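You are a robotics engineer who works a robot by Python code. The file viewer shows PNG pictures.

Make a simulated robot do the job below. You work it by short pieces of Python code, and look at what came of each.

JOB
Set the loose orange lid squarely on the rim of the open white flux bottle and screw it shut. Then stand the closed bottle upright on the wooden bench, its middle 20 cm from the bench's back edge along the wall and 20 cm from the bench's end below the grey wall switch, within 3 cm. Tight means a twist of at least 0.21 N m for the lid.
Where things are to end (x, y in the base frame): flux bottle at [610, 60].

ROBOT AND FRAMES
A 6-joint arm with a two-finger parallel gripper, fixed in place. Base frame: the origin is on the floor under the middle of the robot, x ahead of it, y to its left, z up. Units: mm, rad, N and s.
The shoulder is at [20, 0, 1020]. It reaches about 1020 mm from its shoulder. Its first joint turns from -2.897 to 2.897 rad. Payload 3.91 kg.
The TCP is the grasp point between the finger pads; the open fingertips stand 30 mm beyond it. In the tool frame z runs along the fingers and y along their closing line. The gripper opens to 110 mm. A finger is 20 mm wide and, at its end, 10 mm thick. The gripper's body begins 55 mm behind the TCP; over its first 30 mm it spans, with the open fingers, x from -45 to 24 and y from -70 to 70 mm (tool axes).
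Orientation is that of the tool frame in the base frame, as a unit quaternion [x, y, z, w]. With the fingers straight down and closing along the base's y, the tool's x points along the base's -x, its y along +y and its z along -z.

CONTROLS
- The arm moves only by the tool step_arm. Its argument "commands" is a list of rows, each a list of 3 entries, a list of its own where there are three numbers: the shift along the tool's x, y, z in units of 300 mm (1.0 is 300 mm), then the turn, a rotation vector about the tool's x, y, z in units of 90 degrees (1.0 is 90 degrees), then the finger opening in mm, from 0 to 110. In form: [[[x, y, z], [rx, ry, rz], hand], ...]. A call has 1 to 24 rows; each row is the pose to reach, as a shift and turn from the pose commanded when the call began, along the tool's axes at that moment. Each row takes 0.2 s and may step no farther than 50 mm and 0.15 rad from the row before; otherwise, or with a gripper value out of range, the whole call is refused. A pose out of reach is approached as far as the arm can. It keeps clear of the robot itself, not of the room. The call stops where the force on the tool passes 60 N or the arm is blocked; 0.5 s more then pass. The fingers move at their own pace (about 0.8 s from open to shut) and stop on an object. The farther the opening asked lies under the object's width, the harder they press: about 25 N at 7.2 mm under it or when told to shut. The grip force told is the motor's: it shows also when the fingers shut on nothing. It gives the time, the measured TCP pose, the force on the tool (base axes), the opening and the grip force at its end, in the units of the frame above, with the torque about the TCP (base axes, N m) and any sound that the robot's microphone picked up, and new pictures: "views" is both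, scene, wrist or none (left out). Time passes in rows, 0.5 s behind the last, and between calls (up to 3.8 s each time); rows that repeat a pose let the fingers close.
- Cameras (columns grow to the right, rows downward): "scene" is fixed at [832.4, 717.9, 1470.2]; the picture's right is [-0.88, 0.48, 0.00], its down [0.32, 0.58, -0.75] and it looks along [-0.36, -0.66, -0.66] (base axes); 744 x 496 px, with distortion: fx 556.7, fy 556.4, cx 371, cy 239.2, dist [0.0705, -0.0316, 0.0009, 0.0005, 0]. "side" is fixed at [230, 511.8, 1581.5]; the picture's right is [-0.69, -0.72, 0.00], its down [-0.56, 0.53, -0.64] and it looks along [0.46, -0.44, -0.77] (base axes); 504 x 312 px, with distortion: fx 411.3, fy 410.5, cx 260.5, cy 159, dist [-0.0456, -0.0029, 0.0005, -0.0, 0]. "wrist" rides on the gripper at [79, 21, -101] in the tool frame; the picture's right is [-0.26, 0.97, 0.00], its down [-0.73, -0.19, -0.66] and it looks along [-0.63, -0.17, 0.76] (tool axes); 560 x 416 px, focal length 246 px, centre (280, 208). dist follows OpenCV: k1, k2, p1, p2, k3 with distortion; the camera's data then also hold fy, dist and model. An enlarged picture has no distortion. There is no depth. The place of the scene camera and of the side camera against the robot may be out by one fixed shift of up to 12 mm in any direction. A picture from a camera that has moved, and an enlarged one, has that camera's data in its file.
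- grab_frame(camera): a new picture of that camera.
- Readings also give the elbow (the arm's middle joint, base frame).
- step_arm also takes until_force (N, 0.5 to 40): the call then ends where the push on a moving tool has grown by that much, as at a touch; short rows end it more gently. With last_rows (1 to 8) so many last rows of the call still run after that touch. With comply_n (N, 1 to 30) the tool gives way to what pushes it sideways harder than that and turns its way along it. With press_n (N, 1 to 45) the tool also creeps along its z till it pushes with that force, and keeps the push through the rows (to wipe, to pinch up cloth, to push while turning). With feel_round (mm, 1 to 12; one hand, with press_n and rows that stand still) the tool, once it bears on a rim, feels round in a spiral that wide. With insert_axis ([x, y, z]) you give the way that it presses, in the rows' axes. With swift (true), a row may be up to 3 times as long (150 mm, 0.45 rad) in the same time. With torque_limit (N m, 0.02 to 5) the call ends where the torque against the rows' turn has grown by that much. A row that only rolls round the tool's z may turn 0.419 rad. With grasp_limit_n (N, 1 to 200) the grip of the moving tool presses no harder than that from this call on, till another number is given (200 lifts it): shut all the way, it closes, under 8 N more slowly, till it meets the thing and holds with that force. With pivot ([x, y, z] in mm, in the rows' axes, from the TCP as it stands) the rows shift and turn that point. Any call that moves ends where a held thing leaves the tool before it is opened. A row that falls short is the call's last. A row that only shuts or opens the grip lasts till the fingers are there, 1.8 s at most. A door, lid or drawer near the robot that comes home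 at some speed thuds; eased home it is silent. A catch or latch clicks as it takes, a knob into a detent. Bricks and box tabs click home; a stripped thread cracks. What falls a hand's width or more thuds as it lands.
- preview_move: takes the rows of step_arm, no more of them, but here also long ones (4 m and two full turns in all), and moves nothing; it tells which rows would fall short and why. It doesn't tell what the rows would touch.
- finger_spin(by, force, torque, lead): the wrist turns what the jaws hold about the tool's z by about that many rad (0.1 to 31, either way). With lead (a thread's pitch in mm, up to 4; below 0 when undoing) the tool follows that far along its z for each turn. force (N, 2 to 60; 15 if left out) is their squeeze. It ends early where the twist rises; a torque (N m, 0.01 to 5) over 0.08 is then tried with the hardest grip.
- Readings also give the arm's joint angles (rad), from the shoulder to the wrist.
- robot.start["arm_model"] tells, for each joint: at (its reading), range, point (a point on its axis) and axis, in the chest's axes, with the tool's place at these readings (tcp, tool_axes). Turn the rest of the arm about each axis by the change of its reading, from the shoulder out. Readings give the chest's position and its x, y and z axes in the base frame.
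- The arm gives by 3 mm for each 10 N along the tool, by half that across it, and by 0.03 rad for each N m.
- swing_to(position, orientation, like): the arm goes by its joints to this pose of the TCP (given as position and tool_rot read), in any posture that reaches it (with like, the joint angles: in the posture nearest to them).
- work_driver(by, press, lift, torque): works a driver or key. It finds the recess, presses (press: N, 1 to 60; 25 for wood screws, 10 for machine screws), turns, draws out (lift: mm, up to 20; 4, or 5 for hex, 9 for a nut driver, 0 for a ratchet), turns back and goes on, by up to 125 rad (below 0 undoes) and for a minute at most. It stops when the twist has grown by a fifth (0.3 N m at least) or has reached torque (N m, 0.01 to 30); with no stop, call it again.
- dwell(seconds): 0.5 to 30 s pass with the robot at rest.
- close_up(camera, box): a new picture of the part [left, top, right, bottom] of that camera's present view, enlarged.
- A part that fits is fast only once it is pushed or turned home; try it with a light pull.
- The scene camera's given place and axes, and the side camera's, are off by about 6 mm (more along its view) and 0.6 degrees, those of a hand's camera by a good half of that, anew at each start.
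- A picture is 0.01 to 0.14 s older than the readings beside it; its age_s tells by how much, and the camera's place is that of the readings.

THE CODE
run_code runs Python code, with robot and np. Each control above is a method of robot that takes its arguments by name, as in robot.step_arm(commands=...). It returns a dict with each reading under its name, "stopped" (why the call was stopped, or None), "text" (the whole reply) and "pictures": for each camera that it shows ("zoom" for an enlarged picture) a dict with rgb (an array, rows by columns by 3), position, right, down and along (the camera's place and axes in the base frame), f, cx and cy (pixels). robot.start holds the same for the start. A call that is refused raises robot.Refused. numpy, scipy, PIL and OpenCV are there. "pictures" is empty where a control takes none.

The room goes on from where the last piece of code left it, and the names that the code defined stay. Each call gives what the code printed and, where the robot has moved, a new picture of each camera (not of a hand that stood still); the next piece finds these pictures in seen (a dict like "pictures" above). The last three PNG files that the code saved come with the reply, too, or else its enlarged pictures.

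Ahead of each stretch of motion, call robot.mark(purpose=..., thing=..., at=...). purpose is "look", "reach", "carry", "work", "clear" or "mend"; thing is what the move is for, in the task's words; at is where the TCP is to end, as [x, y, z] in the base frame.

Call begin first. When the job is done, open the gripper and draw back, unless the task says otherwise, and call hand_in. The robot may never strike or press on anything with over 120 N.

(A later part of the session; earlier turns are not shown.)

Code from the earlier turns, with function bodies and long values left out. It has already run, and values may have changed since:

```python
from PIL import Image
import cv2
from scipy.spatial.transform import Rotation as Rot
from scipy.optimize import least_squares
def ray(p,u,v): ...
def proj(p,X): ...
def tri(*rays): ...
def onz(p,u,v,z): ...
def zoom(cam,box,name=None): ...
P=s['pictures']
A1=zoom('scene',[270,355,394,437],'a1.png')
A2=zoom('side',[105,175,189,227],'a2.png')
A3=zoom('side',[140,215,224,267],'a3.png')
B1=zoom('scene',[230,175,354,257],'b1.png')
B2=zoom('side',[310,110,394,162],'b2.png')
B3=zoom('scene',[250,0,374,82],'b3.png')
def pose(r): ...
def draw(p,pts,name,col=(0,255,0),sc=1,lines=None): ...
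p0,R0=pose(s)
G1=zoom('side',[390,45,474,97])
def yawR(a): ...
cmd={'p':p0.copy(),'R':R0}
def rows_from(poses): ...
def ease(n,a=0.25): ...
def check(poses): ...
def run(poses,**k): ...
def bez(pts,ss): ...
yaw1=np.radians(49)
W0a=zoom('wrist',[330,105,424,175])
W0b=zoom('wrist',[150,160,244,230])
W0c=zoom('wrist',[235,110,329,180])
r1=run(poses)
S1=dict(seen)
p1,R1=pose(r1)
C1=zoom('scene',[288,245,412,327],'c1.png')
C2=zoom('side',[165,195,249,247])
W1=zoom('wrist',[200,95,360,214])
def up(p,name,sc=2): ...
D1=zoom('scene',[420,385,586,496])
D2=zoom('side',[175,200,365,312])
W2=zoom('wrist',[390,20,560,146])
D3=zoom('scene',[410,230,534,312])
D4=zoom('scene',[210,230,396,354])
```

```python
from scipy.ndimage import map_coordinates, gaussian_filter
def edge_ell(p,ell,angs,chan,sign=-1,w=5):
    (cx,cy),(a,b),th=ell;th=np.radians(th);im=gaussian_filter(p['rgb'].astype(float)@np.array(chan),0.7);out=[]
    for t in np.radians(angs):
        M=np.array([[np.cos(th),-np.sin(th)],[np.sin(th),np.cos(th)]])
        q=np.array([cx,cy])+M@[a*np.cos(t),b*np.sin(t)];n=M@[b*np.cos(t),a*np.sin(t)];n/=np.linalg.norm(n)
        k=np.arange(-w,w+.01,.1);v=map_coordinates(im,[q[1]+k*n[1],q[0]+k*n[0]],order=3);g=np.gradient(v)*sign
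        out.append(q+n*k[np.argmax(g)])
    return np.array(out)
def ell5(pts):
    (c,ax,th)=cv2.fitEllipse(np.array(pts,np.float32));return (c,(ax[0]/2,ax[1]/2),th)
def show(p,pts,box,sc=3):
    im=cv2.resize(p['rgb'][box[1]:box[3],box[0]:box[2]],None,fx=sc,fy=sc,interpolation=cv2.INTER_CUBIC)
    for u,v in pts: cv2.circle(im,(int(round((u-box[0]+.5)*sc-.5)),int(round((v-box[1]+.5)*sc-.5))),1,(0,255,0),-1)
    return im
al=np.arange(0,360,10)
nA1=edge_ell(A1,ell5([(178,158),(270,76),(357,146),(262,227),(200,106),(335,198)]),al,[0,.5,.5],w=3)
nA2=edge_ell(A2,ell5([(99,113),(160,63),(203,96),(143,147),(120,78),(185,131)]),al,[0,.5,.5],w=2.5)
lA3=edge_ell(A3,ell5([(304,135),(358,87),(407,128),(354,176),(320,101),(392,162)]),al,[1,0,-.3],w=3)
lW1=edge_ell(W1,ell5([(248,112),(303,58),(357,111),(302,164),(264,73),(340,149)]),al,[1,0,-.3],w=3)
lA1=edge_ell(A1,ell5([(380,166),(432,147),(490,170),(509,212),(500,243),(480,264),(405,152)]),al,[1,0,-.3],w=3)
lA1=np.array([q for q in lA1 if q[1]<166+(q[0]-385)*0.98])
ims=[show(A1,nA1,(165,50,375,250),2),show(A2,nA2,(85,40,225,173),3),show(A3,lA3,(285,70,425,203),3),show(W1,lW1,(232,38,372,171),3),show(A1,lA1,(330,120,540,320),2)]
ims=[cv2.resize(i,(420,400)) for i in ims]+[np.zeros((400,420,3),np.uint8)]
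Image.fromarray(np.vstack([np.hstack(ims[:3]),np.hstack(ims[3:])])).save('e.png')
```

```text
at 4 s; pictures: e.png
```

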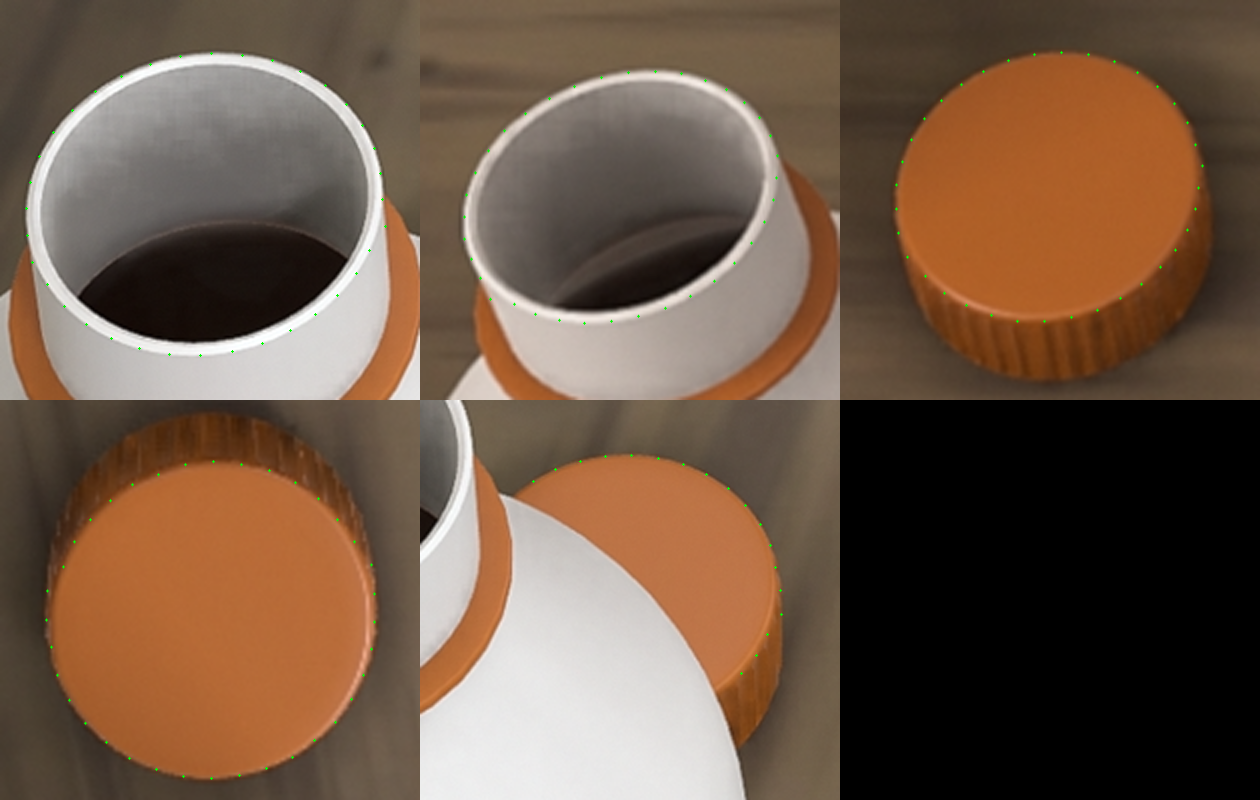

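```python
# hand poses as given with the wrist pictures / readings
HP={0:(p0,R0,109.8),1:(p1,R1,61.8)}
CAMT=np.array([78.4,21.8,-100.]);CAMR=np.array([[-0.2573,0.9663,-0.001],[-0.7294,-0.1955,-0.6556],[-0.6338,-0.1674,0.7551]])
CAMR=Rot.from_matrix(CAMR).as_matrix()
def hp_from_pic(pic):
    M=np.array([pic['right'],pic['down'],pic['along']]);R=Rot.from_matrix(M.T@CAMR)
    return np.array(pic['position'])-R.apply(CAMT),R
for i,pic in ((0,P['wrist']),(1,S1['wrist'])):
    q,R=hp_from_pic(pic);print(q,(R*yawR(0).inv()).as_rotvec());HP[i]=((q+HP[i][0])/2,R,HP[i][2])
h=lambda u,v:((u+.5)/2-.5,(v+.5)/2-.5)
fo=[(W0a,'w',0,(1,1),(254,138)),(W0a,'w',0,(-1,1),(259,322)),(W0b,'w',0,(1,-1),(222,82)),(W0b,'w',0,(-1,-1),(308,222)),
(B3,'c',0,(-1,-1),(229,212)),(B3,'c',0,(1,-1),(289,201)),(G1,'s',0,(-1,-1),(280,88)),(G1,'s',0,(1,-1),(329,112.5)),
(C1,'c',1,(-1,-1),(209,302)),(C1,'c',1,(1,-1),(235,240)),(C1,'c',1,(-1,1),(494,351)),
(W1,'w',1,(1,-1),h(162,491)),(W1,'w',1,(-1,-1),h(247,664)),(W1,'w',1,(1,1),h(897,309)),(C2,'s',1,(0,1,8.5,-.3),h(555,237)),(G1,'s',0,(0,1,8.5,-.3),h(222,514))]
wo={'corner':[(B1,'c',0,(122,127)),(B2,'s',0,(294,147)),(W0c,'w',0,(243,203))],
't1a':[(D1,'c',0,(91,150)),(D2,'s',0,h(103,561)),(W2,'w',1,h(115,494))],
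't1b':[(D1,'c',0,(213,100)),(W2,'w',1,h(358,269))],'t2a':[(D1,'c',0,(289,192)),(W2,'w',1,h(497,398))],
't2b':[(D1,'c',0,(454,262)),(W2,'w',1,h(812,391))],'t3a':[(D1,'c',0,(558,242)),(W2,'w',1,h(1049,249))],'t3b':[(D1,'c',0,(652,433)),(W2,'w',1,h(1089,541))],
'g1':[(D3,'c',0,(171,381)),(D2,'s',0,h(580,404))],'g2':[(D3,'c',0,(213,230)),(D2,'s',0,h(740,408))],'g4':[(D3,'c',0,(257,72)),(D2,'s',0,h(922,413))],
'k1':[(A3,'s',0,(262,221)),(W1,'w',1,h(789,328))],'k2':[(C2,'s',0,h(248,313)),(W1,'w',1,h(393,430))],'k4':[(C2,'s',0,h(444,272)),(W1,'w',1,h(289,265))],
'k5':[(C2,'s',0,h(654,386)),(W1,'w',1,h(123,38))],'k6':[(D2,'s',0,h(619,135)),(C1,'c',0,(389,263))],'k7':[(D2,'s',0,h(531,48)),(C1,'c',0,(202,325))]}
co={'neck':[(A1,'c',0,nA1),(A2,'s',0,nA2)],'lid':[(A3,'s',0,lA3),(W1,'w',1,lW1),(A1,'c',0,lA1)]}
cinit={'neck':[716,382,960,16],'lid':[645,300,784,19]}
def fixed(pic,kind,i,V):
    q={k:v for k,v in pic.items()}
    if kind=='w':
        p,R=hpose(i,V);d=V['w']
        q['position']=p+R.apply(CAMT+d[:3]);M=R.apply(Rot.from_rotvec(d[3:]/1000).apply(CAMR))
    else:
        d=V[kind];q['position']=np.array(pic['position'])+d[:3]+V['sh']
        M=Rot.from_rotvec(d[3:]/1000).apply(np.array([pic['right'],pic['down'],pic['along']]))
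    q['right'],q['down'],q['along']=M
    return q
def hpose(i,V):
    d=V['h%d'%i];return HP[i][0]+d[:3],Rot.from_rotvec(d[3:]/1000)*HP[i][1]
extra=[];extra_init={}
def BA():
    V0={'c':np.zeros(6),'s':np.zeros(6),'w':np.zeros(6),'sh':np.zeros(3),'f':np.zeros(3),'zb':np.array([765.])}
    for i in HP:V0['h%d'%i]=np.zeros(6)
    for k,o in wo.items():V0[k]=tri(*[ray(a[0],*a[3]) for a in o])[0]
    for k in co:V0[k]=np.array(cinit[k],float)
    for k in extra_init:V0[k]=np.array(extra_init[k],float)
    ks=list(V0);ix=np.cumsum([0]+[len(V0[k]) for k in ks])
    un=lambda x:{k:x[a:b] for k,a,b in zip(ks,ix,ix[1:])}
    def mm(q,X,uv):
        return (proj(q,X)[0]-uv)/q['f']*((X-q['position'])@q['along'])
    def res(x,verbose=False):
        V=un(x);r=[V['c']/[5,5,5,8,8,8],V['s']/[5,5,5,8,8,8],V['w']/[3,3,3,5,5,5],V['sh']/6,V['f']/[.7,.5,1]]
        for i in HP:r.append(V['h%d'%i]/[.6,.6,.6,2,2,2])
        for pic,k,i,sg,uv in fo:
            p,R=hpose(i,V);f=V['f'];e=sg[2:] if len(sg)>2 else (0,0)
            X=p+R.apply([sg[0]*(10+f[0]),sg[1]*(HP[i][2]/2+f[1]+e[0]),30+f[2]+e[1]])
            d=mm(fixed(pic,k,i,V),X,uv);r.append(d/(.25 if k=='w' else .6 if len(sg)==2 else 1))
            if verbose:print('f',k,i,sg,d.round(2))
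        for n,o in wo.items():
            ds=[mm(fixed(pic,k,i,V),V[n],uv) for pic,k,i,uv in o];r+= [d/(.5 if n!='corner' else 1) for d in ds]
            if n[0]=='k':r.append((V[n][2:]-V['zb'])/.1)
            if n=='corner':r.append((V[n][2:]-V['zb']+1)/1)
            if verbose:print(n,V[n].round(1),np.round(ds,2).tolist())
        for n,o in co.items():
            for pic,k,i,pts in o:
                q=fixed(pic,k,i,V);D=np.outer((pts[:,0]-q['cx'])/q['f'],q['right'])+np.outer((pts[:,1]-q['cy'])/q['f'],q['down'])+q['along']
                X=q['position']+D*((V[n][2]-q['position'][2])/D[:,2:])
                d=np.linalg.norm(X[:,:2]-V[n][:2],axis=1)-V[n][3];r.append(d/.6)
                if verbose:print(n,k,V[n].round(1),d.mean().round(2),d.std().round(2))
        for fn in extra:r+=fn(V,verbose)
        return np.concatenate(r)
    so=least_squares(res,np.concatenate([V0[k] for k in ks]),loss='soft_l1',f_scale=2)
    res(so.x,True);V=un(so.x);sd=un(np.sqrt(np.diag(np.linalg.inv(so.jac.T@so.jac))))
    for k in ks:
        if k not in wo:print(k,V[k].round(2),'+-',sd[k].round(1))
    return V
V=BA()
```

```text
[ 476.4102947  -180.26134606 1092.09965248] [ 3.86532510e-04 -1.02945057e-04  7.97546943e-09]
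[621.26374919 266.44223211 953.96247516] [ 1.00430955e-03 -6.41864527e-04  8.56105347e-01]
f w 0 (1, 1) [0.02 0.06]
f w 0 (-1, 1) [-0.03 -0.1 ]
f w 0 (1, -1) [-0.08 -0.01]
f w 0 (-1, -1) [-0.06  0.09]
f c 0 (-1, -1) [0.16 0.17]
f c 0 (1, -1) [-0.02 -0.11]
f s 0 (-1, -1) [-0.03  0.13]
f s 0 (1, -1) [0.13 0.13]
f c 1 (-1, -1) [0.37 0.44]
f c 1 (1, -1) [0.01 0.23]
f c 1 (-1, 1) [-0.03  0.13]
f w 1 (1, -1) [ 0.05 -0.11]
f w 1 (-1, -1) [0.04 0.04]
f w 1 (1, 1) [0.04 0.06]
f s 1 (0, 1, 8.5, -0.3) [ 0.3  -0.88]
f s 0 (0, 1, 8.5, -0.3) [ 0.42 -1.15]
corner [ 608.7 -224.6  751. ] [[-0.07, 0.13], [-0.63, -0.13], [-0.53, -0.6]]
t1a [546.1 393.6 753.5] [[0.12, 0.19], [-0.08, -0.31], [0.08, -0.21]]
t1b [502.6 397.3 753.8] [[-0.06, 0.02], [0.05, -0.02]]
t2a [500.6 434.3 753.6] [[-0.02, 0.01], [0.02, -0.01]]
t2b [470.9 476.6 754.1] [[0.3, -0.16], [-0.22, 0.07]]
t3a [439.5 486.3 753.7] [[-0.22, 0.14], [0.15, -0.05]]
t3b [454.9 544.1 753.5] [[0.19, -0.12], [-0.13, 0.05]]
g1 [449.1 236.3 809. ] [[-0.01, -0.01], [-0.01, 0.01]]
g2 [407.  193.9 808.4] [[-0.06, -0.06], [-0.03, 0.07]]
g4 [359.1 146.1 808.6] [[0.07, 0.07], [0.04, -0.1]]
k1 [653.1 340.6 751.6] [[-0.11, -0.03], [-0.01, -0.12]]
k2 [713.4 289.7 751.6] [[0.04, 0.06], [-0.04, 0.05]]
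k4 [694.7 256.6 751.6] [[-0.13, 0.15], [-0.17, -0.08]]
k5 [668.4 224.3 751.6] [[0.6, -24.83], [11.45, 0.13]]
k6 [540.8 114.2 751.6] [[-0.07, 0.08], [-0.04, -0.12]]
k7 [599.2 110.4 751.6] [[0.08, 0.41], [-0.35, -0.03]]
neck c [718.9 380.3 948.6  16. ] -0.02 0.12
neck s [718.9 380.3 948.6  16. ] 0.03 0.15
lid s [651.3 296.8 766.7  18.7] 0.08 0.12
lid w [651.3 296.8 766.7  18.7] -0.08 0.18
lid c [651.3 296.8 766.7  18.7] 0.01 0.2
c [-0.28 -0.04 -0.48  9.12 -2.11  3.  ] +- [3.4 3.2 3.5 2.  3.5 1.9]
s [ 0.9  -1.08 -3.17 -2.77 -0.81  0.39] +- [3.4 3.3 3.4 2.5 3.  2.1]
w [-3.14 -0.04  1.37  2.73  0.71  4.15] +- [0.6 0.5 1.1 2.9 3.3 2.1]
sh [ 0.89 -1.62 -5.56] +- [3.4 3.3 3.7]
f [-0.33  0.68 -0.29] +- [0.1 0.2 1. ]
zb [751.58] +- [1.6]
h0 [ 0.04 -0.01 -0.16 -0.81  0.92 -0.1 ] +- [0.6 0.6 0.6 2.  1.9 1.9]
h1 [-0.05  0.03  0.21  0.59 -0.45 -0.39] +- [0.6 0.6 0.6 1.9 1.9 1.8]
neck [718.87 380.31 948.57  16.01] +- [0.9 0.9 1.3 0.1]
lid [651.33 296.78 766.71  18.68] +- [0.9 0.8 1.4 0.1]
at 4 s; pictures: none, as the robot has not moved
```

```python
wo.pop('k5')
import io,contextlib
with contextlib.redirect_stdout(io.StringIO()): V=BA()
print(V['lid'],V['neck'],V['zb'])
q=fixed(A3,'s',0,V)
for zz in (749,750,751,752,753):
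    t=np.linspace(0,2*np.pi,200);c=np.c_[V['lid'][0]+18.8*np.cos(t),V['lid'][1]+18.8*np.sin(t),np.full(200,zz)]
    print(zz,proj(q,c)[:,1].max())
cmd['p']=hpose(1,V)[0].copy()
L=V['lid'];tgt=np.array([L[0],L[1],V['zb'][0]+30+4])
ss=ease(9,0.4)
path=bez([cmd['p'],[L[0]-2,L[1]-2,905],[L[0],L[1],860],tgt],ss)
poses=[(p,yawR(yaw1),62-8*min(1,t*1.3)) for p,t in zip(path,ss)]
check(poses)
robot.mark(purpose='reach',thing='orange lid',at=tgt.round().tolist())
r2=run(poses)
W3=zoom('wrist',[210,110,370,229]);up(W3,'w3.png')
C3=zoom('side',[150,210,234,262]);up(C3,'c3.png')
C4=zoom('scene',[280,350,404,432],'c4.png')
```

```text
[651.46955886 296.75719571 765.87325029  18.73497973] [719.06004255 380.35675466 948.30123908  16.02944166] [750.97455077]
749 198.30233289255688
750 197.0312034716723
751 195.75792528900632
752 194.48249289143672
753 193.20490080737312
rows 9 max step 33.07101128640209 max turn 0.0
time: 5.8
position: [650.2, 296.9, 786.1]
tool_rot: [-0.414, 0.91, 0.001, -0.001]
ft_force: [-0.8, 0.6, -0.5]
moment: [0.04, -0.01, -0.02]
grip_width: 55.8
grasp_force: 0.0
joint angles: [-0.438, 1.141, 0.0, 0.97, 0.003, 1.03, -0.419]
elbow: [355.7, 154.8, 1222.4]
joints allow a turn about the tool's z of: [3.316, -2.443]
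chest position: [0.1, -0.8, 1020.4]
chest axes: [[1.0, 0.0, 0.0], [0.0, 1.0, 0.0], [0.0, 0.0, 1.0]]
at 6 s; pictures: scene, wrist, side, w3.png, c3.png, c4.png
```

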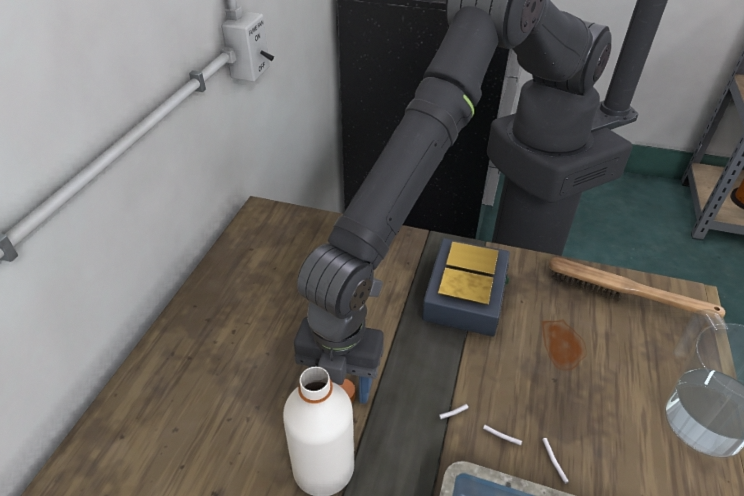

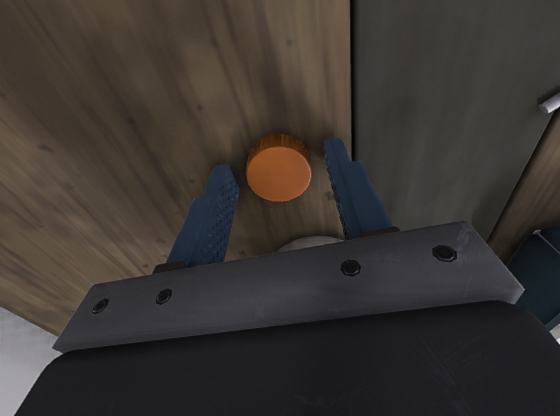

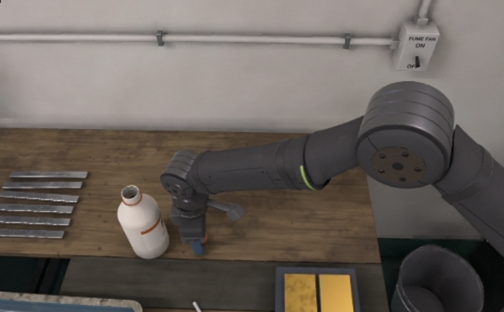

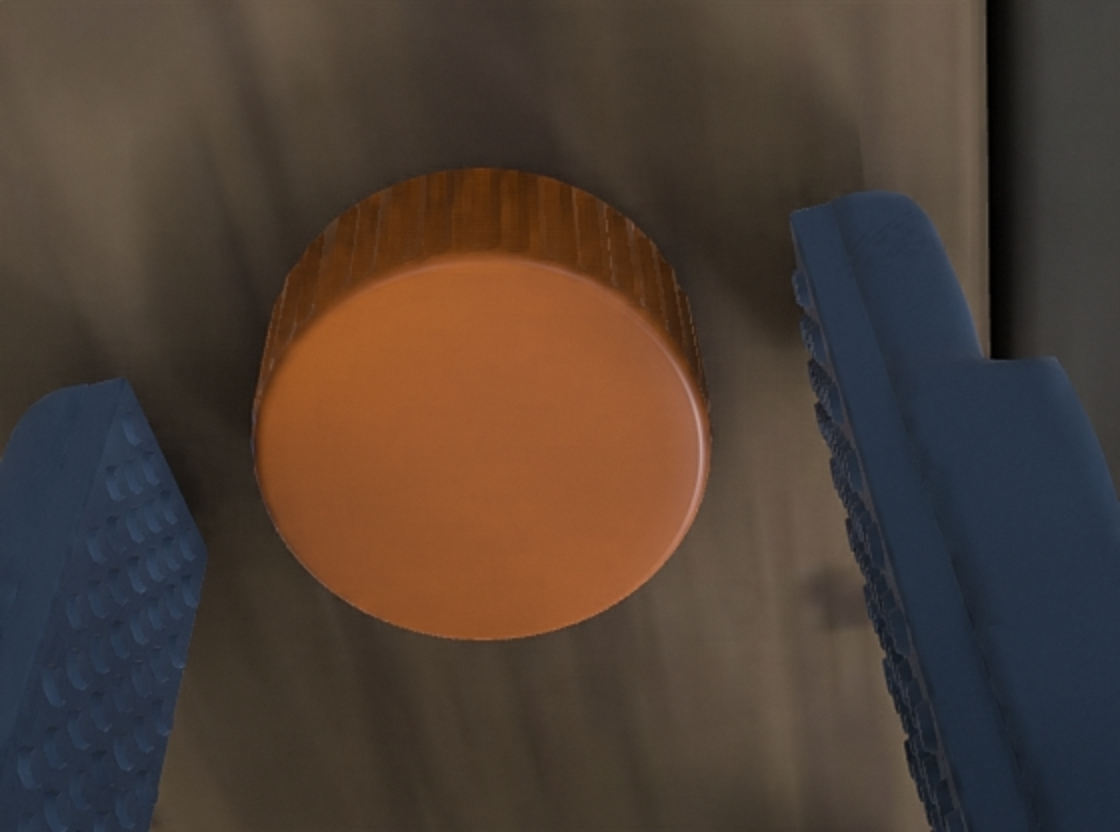

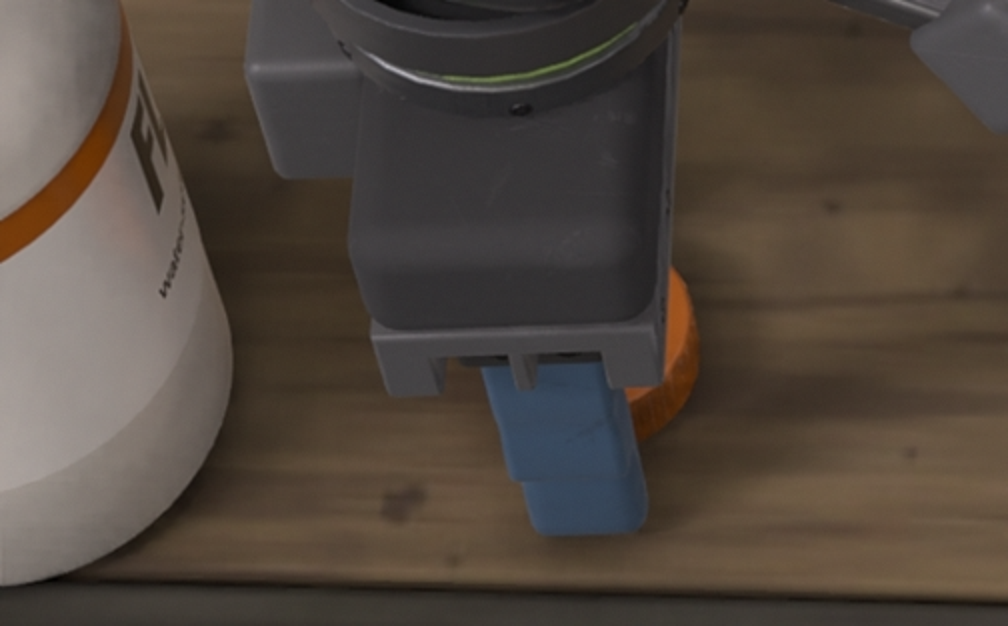

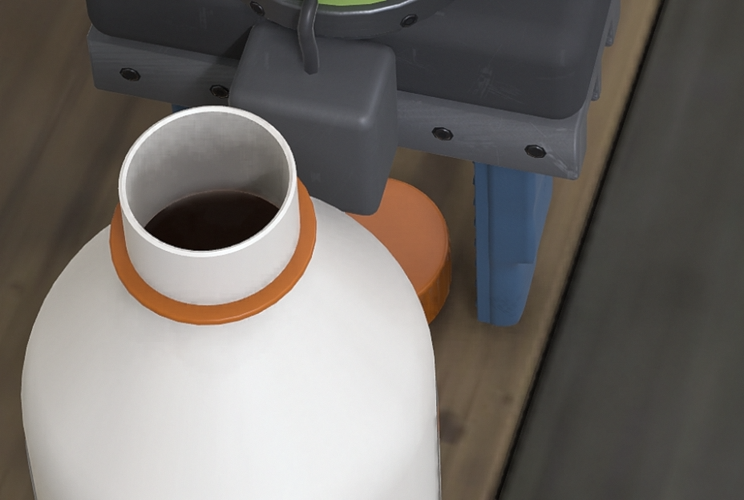

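```python
def addpose(i,r,pic):
    q,R=hp_from_pic(pic);print('pic pose',q.round(2),'reading',r['position'],'cmd',cmd['p'].round(2),'rot err',(R*cmd['R'].inv()).as_rotvec().round(4));HP[i]=((q+np.array(r['position']))/2,R,r['grip_width'])
addpose(2,r2,W3)
lW3=edge_ell(W3,ell5([h(255,450),h(480,250),h(710,440),h(482,640),h(320,302),h(642,580),h(300,562)]),al,[1,0,-.3],w=3)
fo+=[(W3,'w',2,(1,-1),h(125,376)),(W3,'w',2,(-1,-1),h(208,551)),(W3,'w',2,(1,1),h(789,212)),(C4,'c',2,(-1,1),(478,321)),(C3,'s',2,(0,1,8.5,-.3),h(587,535))]
co['lid'].append((W3,'w',2,lW3))
bW3=edge_ell(W3,ell5([h(287,277),h(345,212),h(410,178),h(480,167),h(560,181),h(630,222),h(672,273),h(480,520)]),np.arange(0,360,6),[1,0,-1],w=4)
bW3=np.array([q for q in bW3 if q[1]<130])
co['lidb']=[(W3,'w',2,bW3)];cinit['lidb']=[651,297,751,18.9]
def lidcon(V,vb):
    return [(V['lidb'][:2]-V['lid'][:2])/.05,(V['lidb'][2:3]-V['zb'])/.1,(V['lidb'][3:]-V['lid'][3:]-.2)/.2]
extra.append(lidcon)
V=BA()
p,R=hpose(2,V);print('lid in tool',R.inv().apply(V['lid'][:3]-p),R.inv().apply(V['lidb'][:3]-p))
Image.fromarray(show(W3,np.vstack([lW3,bW3]),(100,60,380,340),3)).save('e.png')
```

```text
pic pose [651.35 296.51 785.57] reading [650.2, 296.9, 786.1] cmd [651.47 296.76 784.97] rot err [ 0.0015  0.0014 -0.0001]
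f w 0 (1, 1) [-0.04  0.02]
f w 0 (-1, 1) [-0.08 -0.14]
f w 0 (1, -1) [-0.02 -0.06]
f w 0 (-1, -1) [-0.01  0.04]
f c 0 (-1, -1) [0.2 0.2]
f c 0 (1, -1) [ 0.04 -0.06]
f s 0 (-1, -1) [-0.03  0.03]
f s 0 (1, -1) [0.14 0.08]
f c 1 (-1, -1) [0.32 0.33]
f c 1 (1, -1) [-0.03  0.12]
f c 1 (-1, 1) [0.02 0.1 ]
f w 1 (1, -1) [ 0.05 -0.16]
f w 1 (-1, -1) [ 0.03 -0.  ]
f w 1 (1, 1) [0.06 0.  ]
f s 1 (0, 1, 8.5, -0.3) [ 0.25 -0.85]
f s 0 (0, 1, 8.5, -0.3) [ 0.27 -1.07]
f w 2 (1, -1) [-0.01  0.04]
f w 2 (-1, -1) [-0.05  0.13]
f w 2 (1, 1) [0.11 0.11]
f c 2 (-1, 1) [-0.   0.1]
f s 2 (0, 1, 8.5, -0.3) [ 0.13 -1.17]
corner [ 608.4 -224.5  750.3] [[0.09, 0.1], [-0.71, -0.31], [-0.52, -0.59]]
t1a [545.6 394.1 753. ] [[0.09, 0.13], [-0.04, -0.22], [0.05, -0.13]]
t1b [501.9 397.8 753.2] [[-0.02, 0.01], [0.02, -0.01]]
t2a [499.9 434.9 753. ] [[0.01, -0.0], [-0.01, 0.0]]
t2b [470.1 477.3 753.6] [[0.33, -0.17], [-0.23, 0.08]]
t3a [438.6 487.  753.2] [[-0.18, 0.12], [0.13, -0.04]]
t3b [454.1 544.9 753. ] [[0.19, -0.12], [-0.13, 0.05]]
g1 [448.6 236.5 808.8] [[-0.05, -0.05], [-0.03, 0.07]]
g2 [406.5 194.1 808.2] [[-0.1, -0.1], [-0.05, 0.13]]
g4 [358.5 146.2 808.4] [[0.02, 0.02], [0.01, -0.03]]
k1 [652.8 341.  751.1] [[-0.05, -0.12], [0.09, -0.07]]
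k2 [713.2 290.  751.1] [[0.11, -0.12], [0.14, 0.08]]
k4 [694.4 256.8 751.1] [[-0.04, -0.04], [0.02, -0.05]]
k6 [540.4 114.4 751.1] [[-0.11, 0.04], [-0.0, -0.15]]
k7 [598.8 110.6 751.1] [[0.03, 0.33], [-0.27, -0.08]]
neck c [718.9 380.6 948.3  16. ] -0.01 0.12
neck s [718.9 380.6 948.3  16. ] 0.01 0.15
lid s [651.1 297.1 765.9  18.7] 0.05 0.12
lid w [651.1 297.1 765.9  18.7] -0.06 0.18
lid c [651.1 297.1 765.9  18.7] 0.05 0.19
lid w [651.1 297.1 765.9  18.7] -0.01 0.17
lidb w [651.1 297.1 751.1  18.9] -0.01 0.03
c [-0.06  0.45 -0.29 10.22 -1.35  3.13] +- [3.4 3.2 3.4 1.9 3.  1.8]
s [ 0.96 -1.54 -2.77 -1.61  0.88  0.71] +- [3.4 3.3 3.4 2.4 2.7 2. ]
w [-3.13 -0.05  0.92  2.36  2.11  4.07] +- [0.5 0.4 1.  2.5 2.8 1.9]
sh [ 1.29 -1.56 -4.56] +- [3.4 3.3 3.5]
f [-0.31  0.79 -0.22] +- [0.1 0.2 1. ]
zb [751.06] +- [1.3]
h0 [ 0.03 -0.05 -0.17 -0.75  0.92 -0.06] +- [0.6 0.6 0.6 2.  1.9 1.9]
h1 [-0.2   0.28  0.19  0.54 -0.27 -0.33] +- [0.5 0.5 0.5 1.9 1.8 1.8]
h2 [ 0.16 -0.22  0.02 -0.14 -0.01 -0.  ] +- [0.5 0.5 0.5 2.  2.  2. ]
neck [718.87 380.64 948.27  16.03] +- [0.7 0.7 1.2 0.1]
lid [651.1  297.11 765.93  18.73] +- [0.5 0.5 1.2 0.1]
lidb [651.1  297.11 751.06  18.91] +- [0.5 0.5 1.3 0.2]
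lid in tool [-0.56884391  0.24610466 19.92857862] [-0.5679886   0.21835689 34.79546808]
at 6 s; pictures: e.png
```

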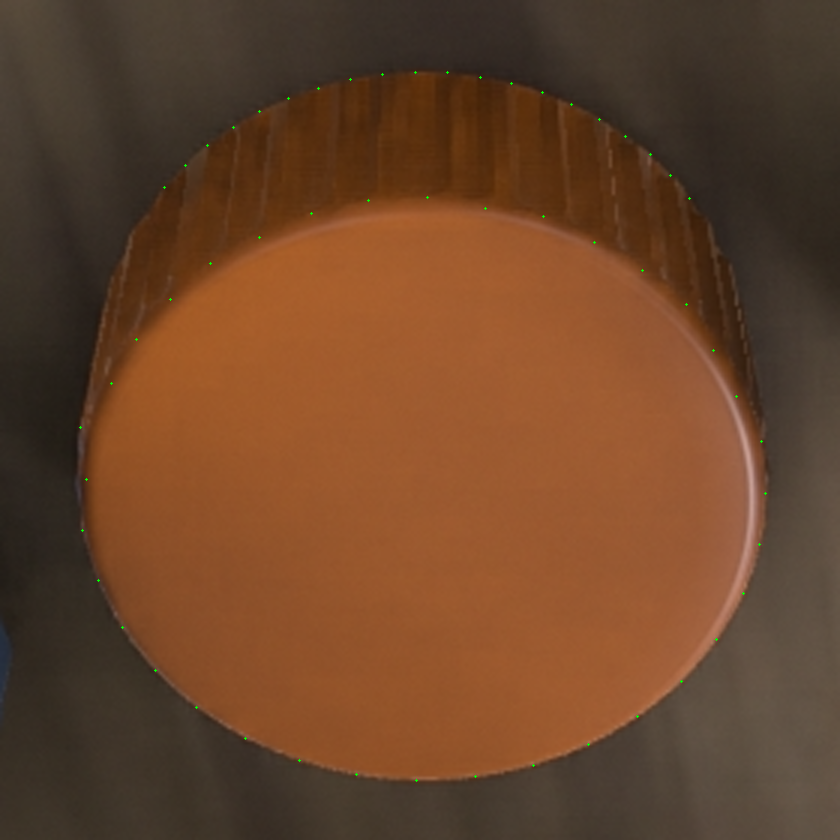

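```python
tg=cmd['p']+cmd['R'].apply([-0.5,0.2,2.7])
robot.mark(purpose='reach',thing='orange lid',at=tg.round().tolist())
r3=run([(tg,cmd['R'],48),(tg,cmd['R'],0)])
W4=zoom('wrist',[210,110,370,229]);up(W4,'w4.png')
addpose(3,r3,W4)
```

```text
time: 6.7
position: [651.8, 296.6, 781.2]
tool_rot: [-0.414, 0.91, 0.001, -0.001]
ft_force: [0.5, 0.1, -1.0]
moment: [0.01, -0.02, 0.03]
grip_width: 36.6
grasp_force: 25.0
joint angles: [-0.438, 1.148, 0.0, 0.969, 0.003, 1.026, -0.417]
elbow: [354.7, 158.9, 1218.6]
joints allow a turn about the tool's z of: [3.316, -2.443]
chest position: [0.1, -0.8, 1020.4]
chest axes: [[1.0, 0.0, 0.0], [0.0, 1.0, 0.0], [0.0, 0.0, 1.0]]
pic pose [650.9  296.71 781.66] reading [651.8, 296.6, 781.2] cmd [651.65 297.27 782.27] rot err [ 0.0013  0.0014 -0.0013]
at 7 s; pictures: scene, wrist, side, w4.png
```

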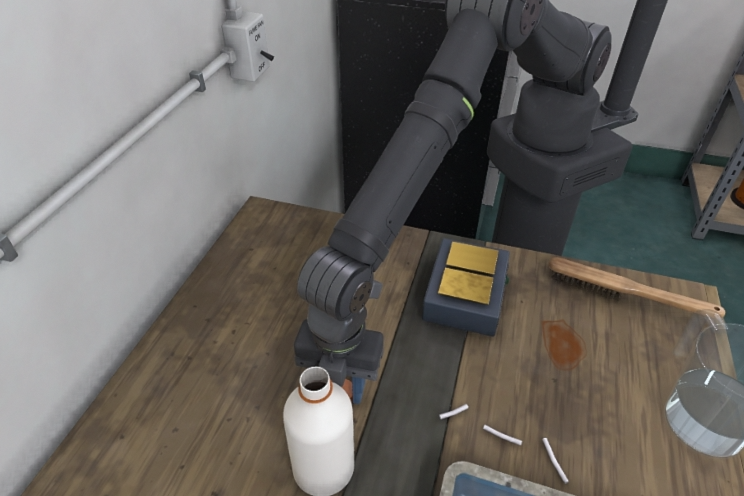

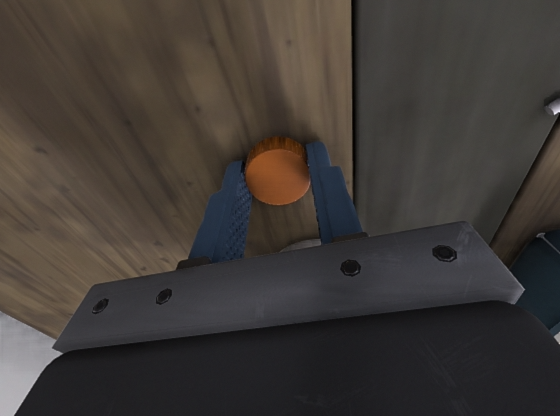

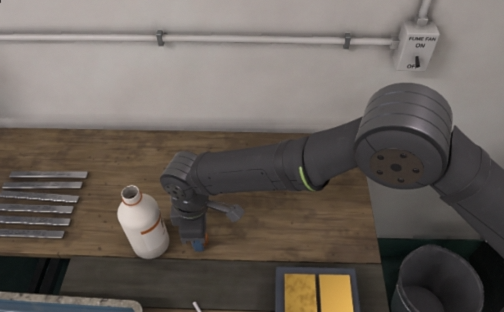

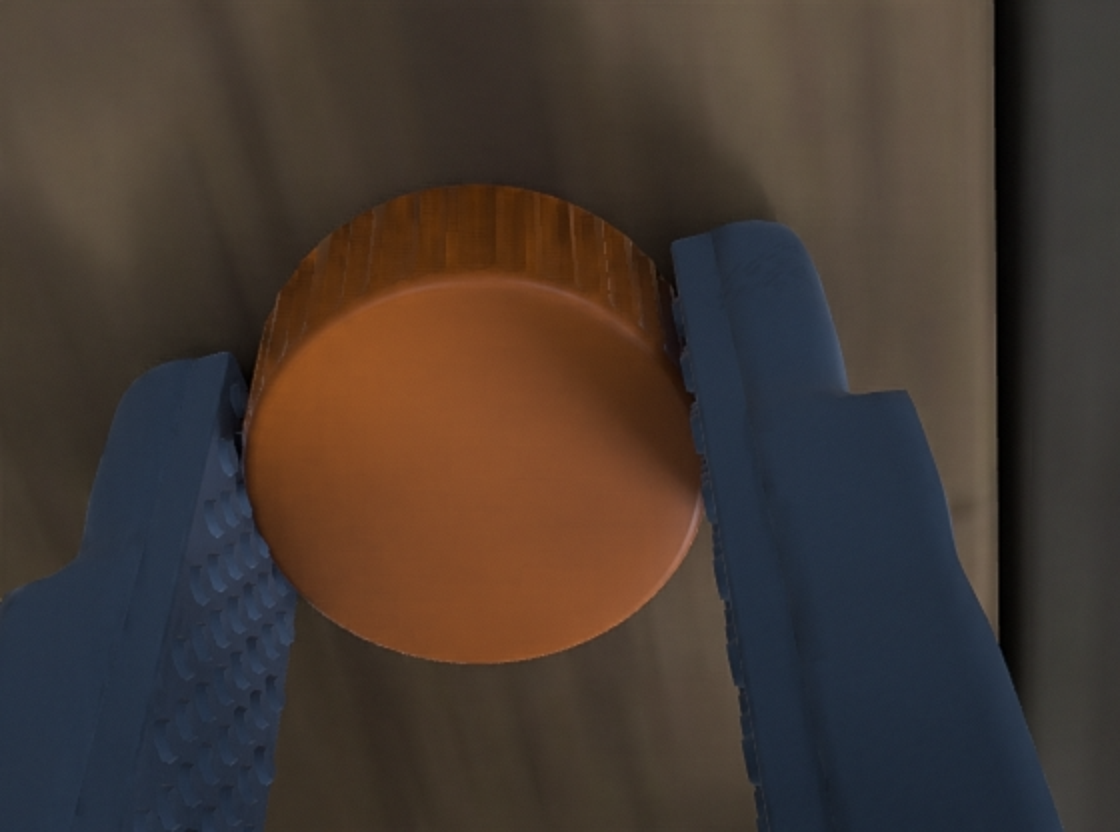

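```python
N=V['neck'];yaw2=3.25
n=20
tgt=np.array([N[0],N[1],N[2]+32+17])
t=np.linspace(0,1,2001);v=np.clip(t/0.12,0,1)*np.clip((1-t)/0.85,0,1)**0.9;c=np.cumsum(v);c/=c[-1];ss=np.interp(np.arange(1,n+1)/n,t,c)
a=cmd['p']
path=bez([a,a+[-1,-1,160],a+[-4,-4,265],tgt+[-6,-7,45],tgt],ss)
v=np.clip((t-0.03)/0.15,0,1)*np.clip((1-t)/0.12,0,1);c=np.cumsum(v);c/=c[-1];tt=np.interp(np.arange(1,n+1)/n,t,c)
poses=[(p,yawR(yaw1+(yaw2-yaw1)*u),0) for p,u in zip(path,tt)]
check(poses)
hand=np.array([[x,y,-55] for x in np.linspace(-24,24,5) for y in np.linspace(-70,70,15)]+[[-45,y,-55] for y in(-18,0,18)]+[[x,y,z] for x in(-10,10) for y in(-33,33) for z in(30,0,-30)]+[[19*np.cos(k),19*np.sin(k),32] for k in np.linspace(0,6.28,24)])
prof=np.array([[40,z] for z in range(751,906,2)]+[[40-(z-905)*18/28,z] for z in range(905,934)]+[[16,z] for z in range(934,949)]+[[r,948.5] for r in range(0,17)])
for p,R,g in poses:
    X=p+R.apply(hand);rz=np.c_[np.linalg.norm(X[:,:2]-N[:2],axis=1),X[:,2]]
    print(p.round(),round(np.linalg.norm(rz[:,None]-prof[None],axis=2).min(),1))
print(robot.preview_move(commands=rows_from(poses))['text'])
```

```text
rows 20 max step 29.08485153918101 max turn 0.1434005189534602
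[652. 297. 789.] 22.2
[651. 297. 807.] 22.3
[651. 297. 836.] 22.3
[652. 297. 865.] 24.7
[652. 298. 893.] 37.9
[654. 300. 919.] 42.1
[656. 303. 943.] 35.5
[659. 307. 965.] 38.0
[664. 313. 984.] 40.1
[ 670.  320. 1001.] 36.1
[ 678.  330. 1013.] 38.0
[ 686.  341. 1021.] 42.6
[ 695.  352. 1024.] 43.1
[ 703.  361. 1022.] 41.4
[ 709.  369. 1018.] 37.1
[ 714.  374. 1012.] 31.6
[ 717.  378. 1006.] 25.9
[ 718.  380. 1002.] 21.2
[719. 380. 998.] 18.2
[719. 381. 997.] 17.0
every row is in reach
at 7 s; pictures: scene, wrist, side
```

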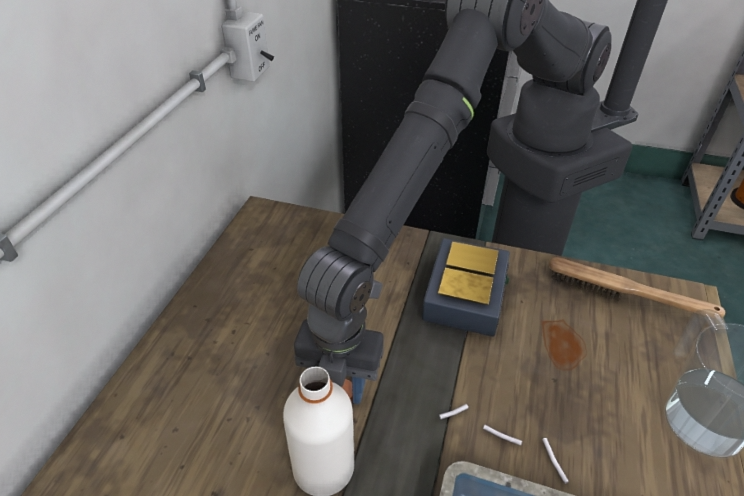

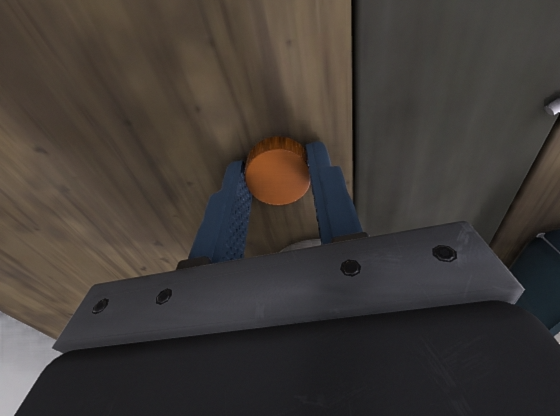

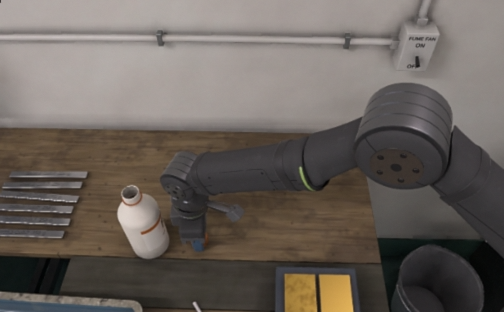

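```python
robot.mark(purpose='carry',thing='orange lid',at=[719,381,978])
r4=run(poses)
W5=zoom('wrist',[200,80,360,199]);up(W5,'w5.png')
C5=zoom('side',[90,165,174,217]);up(C5,'c5.png')
C6=zoom('scene',[255,330,379,412],'c6.png')
addpose(4,r4,W5)
```

```text
time: 11.1
position: [717.3, 380.9, 996.8]
tool_rot: [0.999, 0.054, 0.002, 0.0]
ft_force: [0.3, 0.1, -0.5]
moment: [0.02, -0.01, -0.02]
grip_width: 36.4
grasp_force: 25.1
joint angles: [-0.499, 1.283, 0.0, 0.126, 0.0, 1.73, -2.752]
elbow: [366.4, 188.1, 1165.8]
joints allow a turn about the tool's z of: [5.76, -0.175]
chest position: [0.1, -0.8, 1020.4]
chest axes: [[1.0, 0.0, 0.0], [0.0, 1.0, 0.0], [0.0, 0.0, 1.0]]
pic pose [717.73 383.91 996.74] reading [717.3, 380.9, 996.8] cmd [718.87 380.64 997.27] rot err [ 0.0013 -0.0021 -0.0011]
at 11 s; pictures: scene, wrist, side, w5.png, c5.png, c6.png
```

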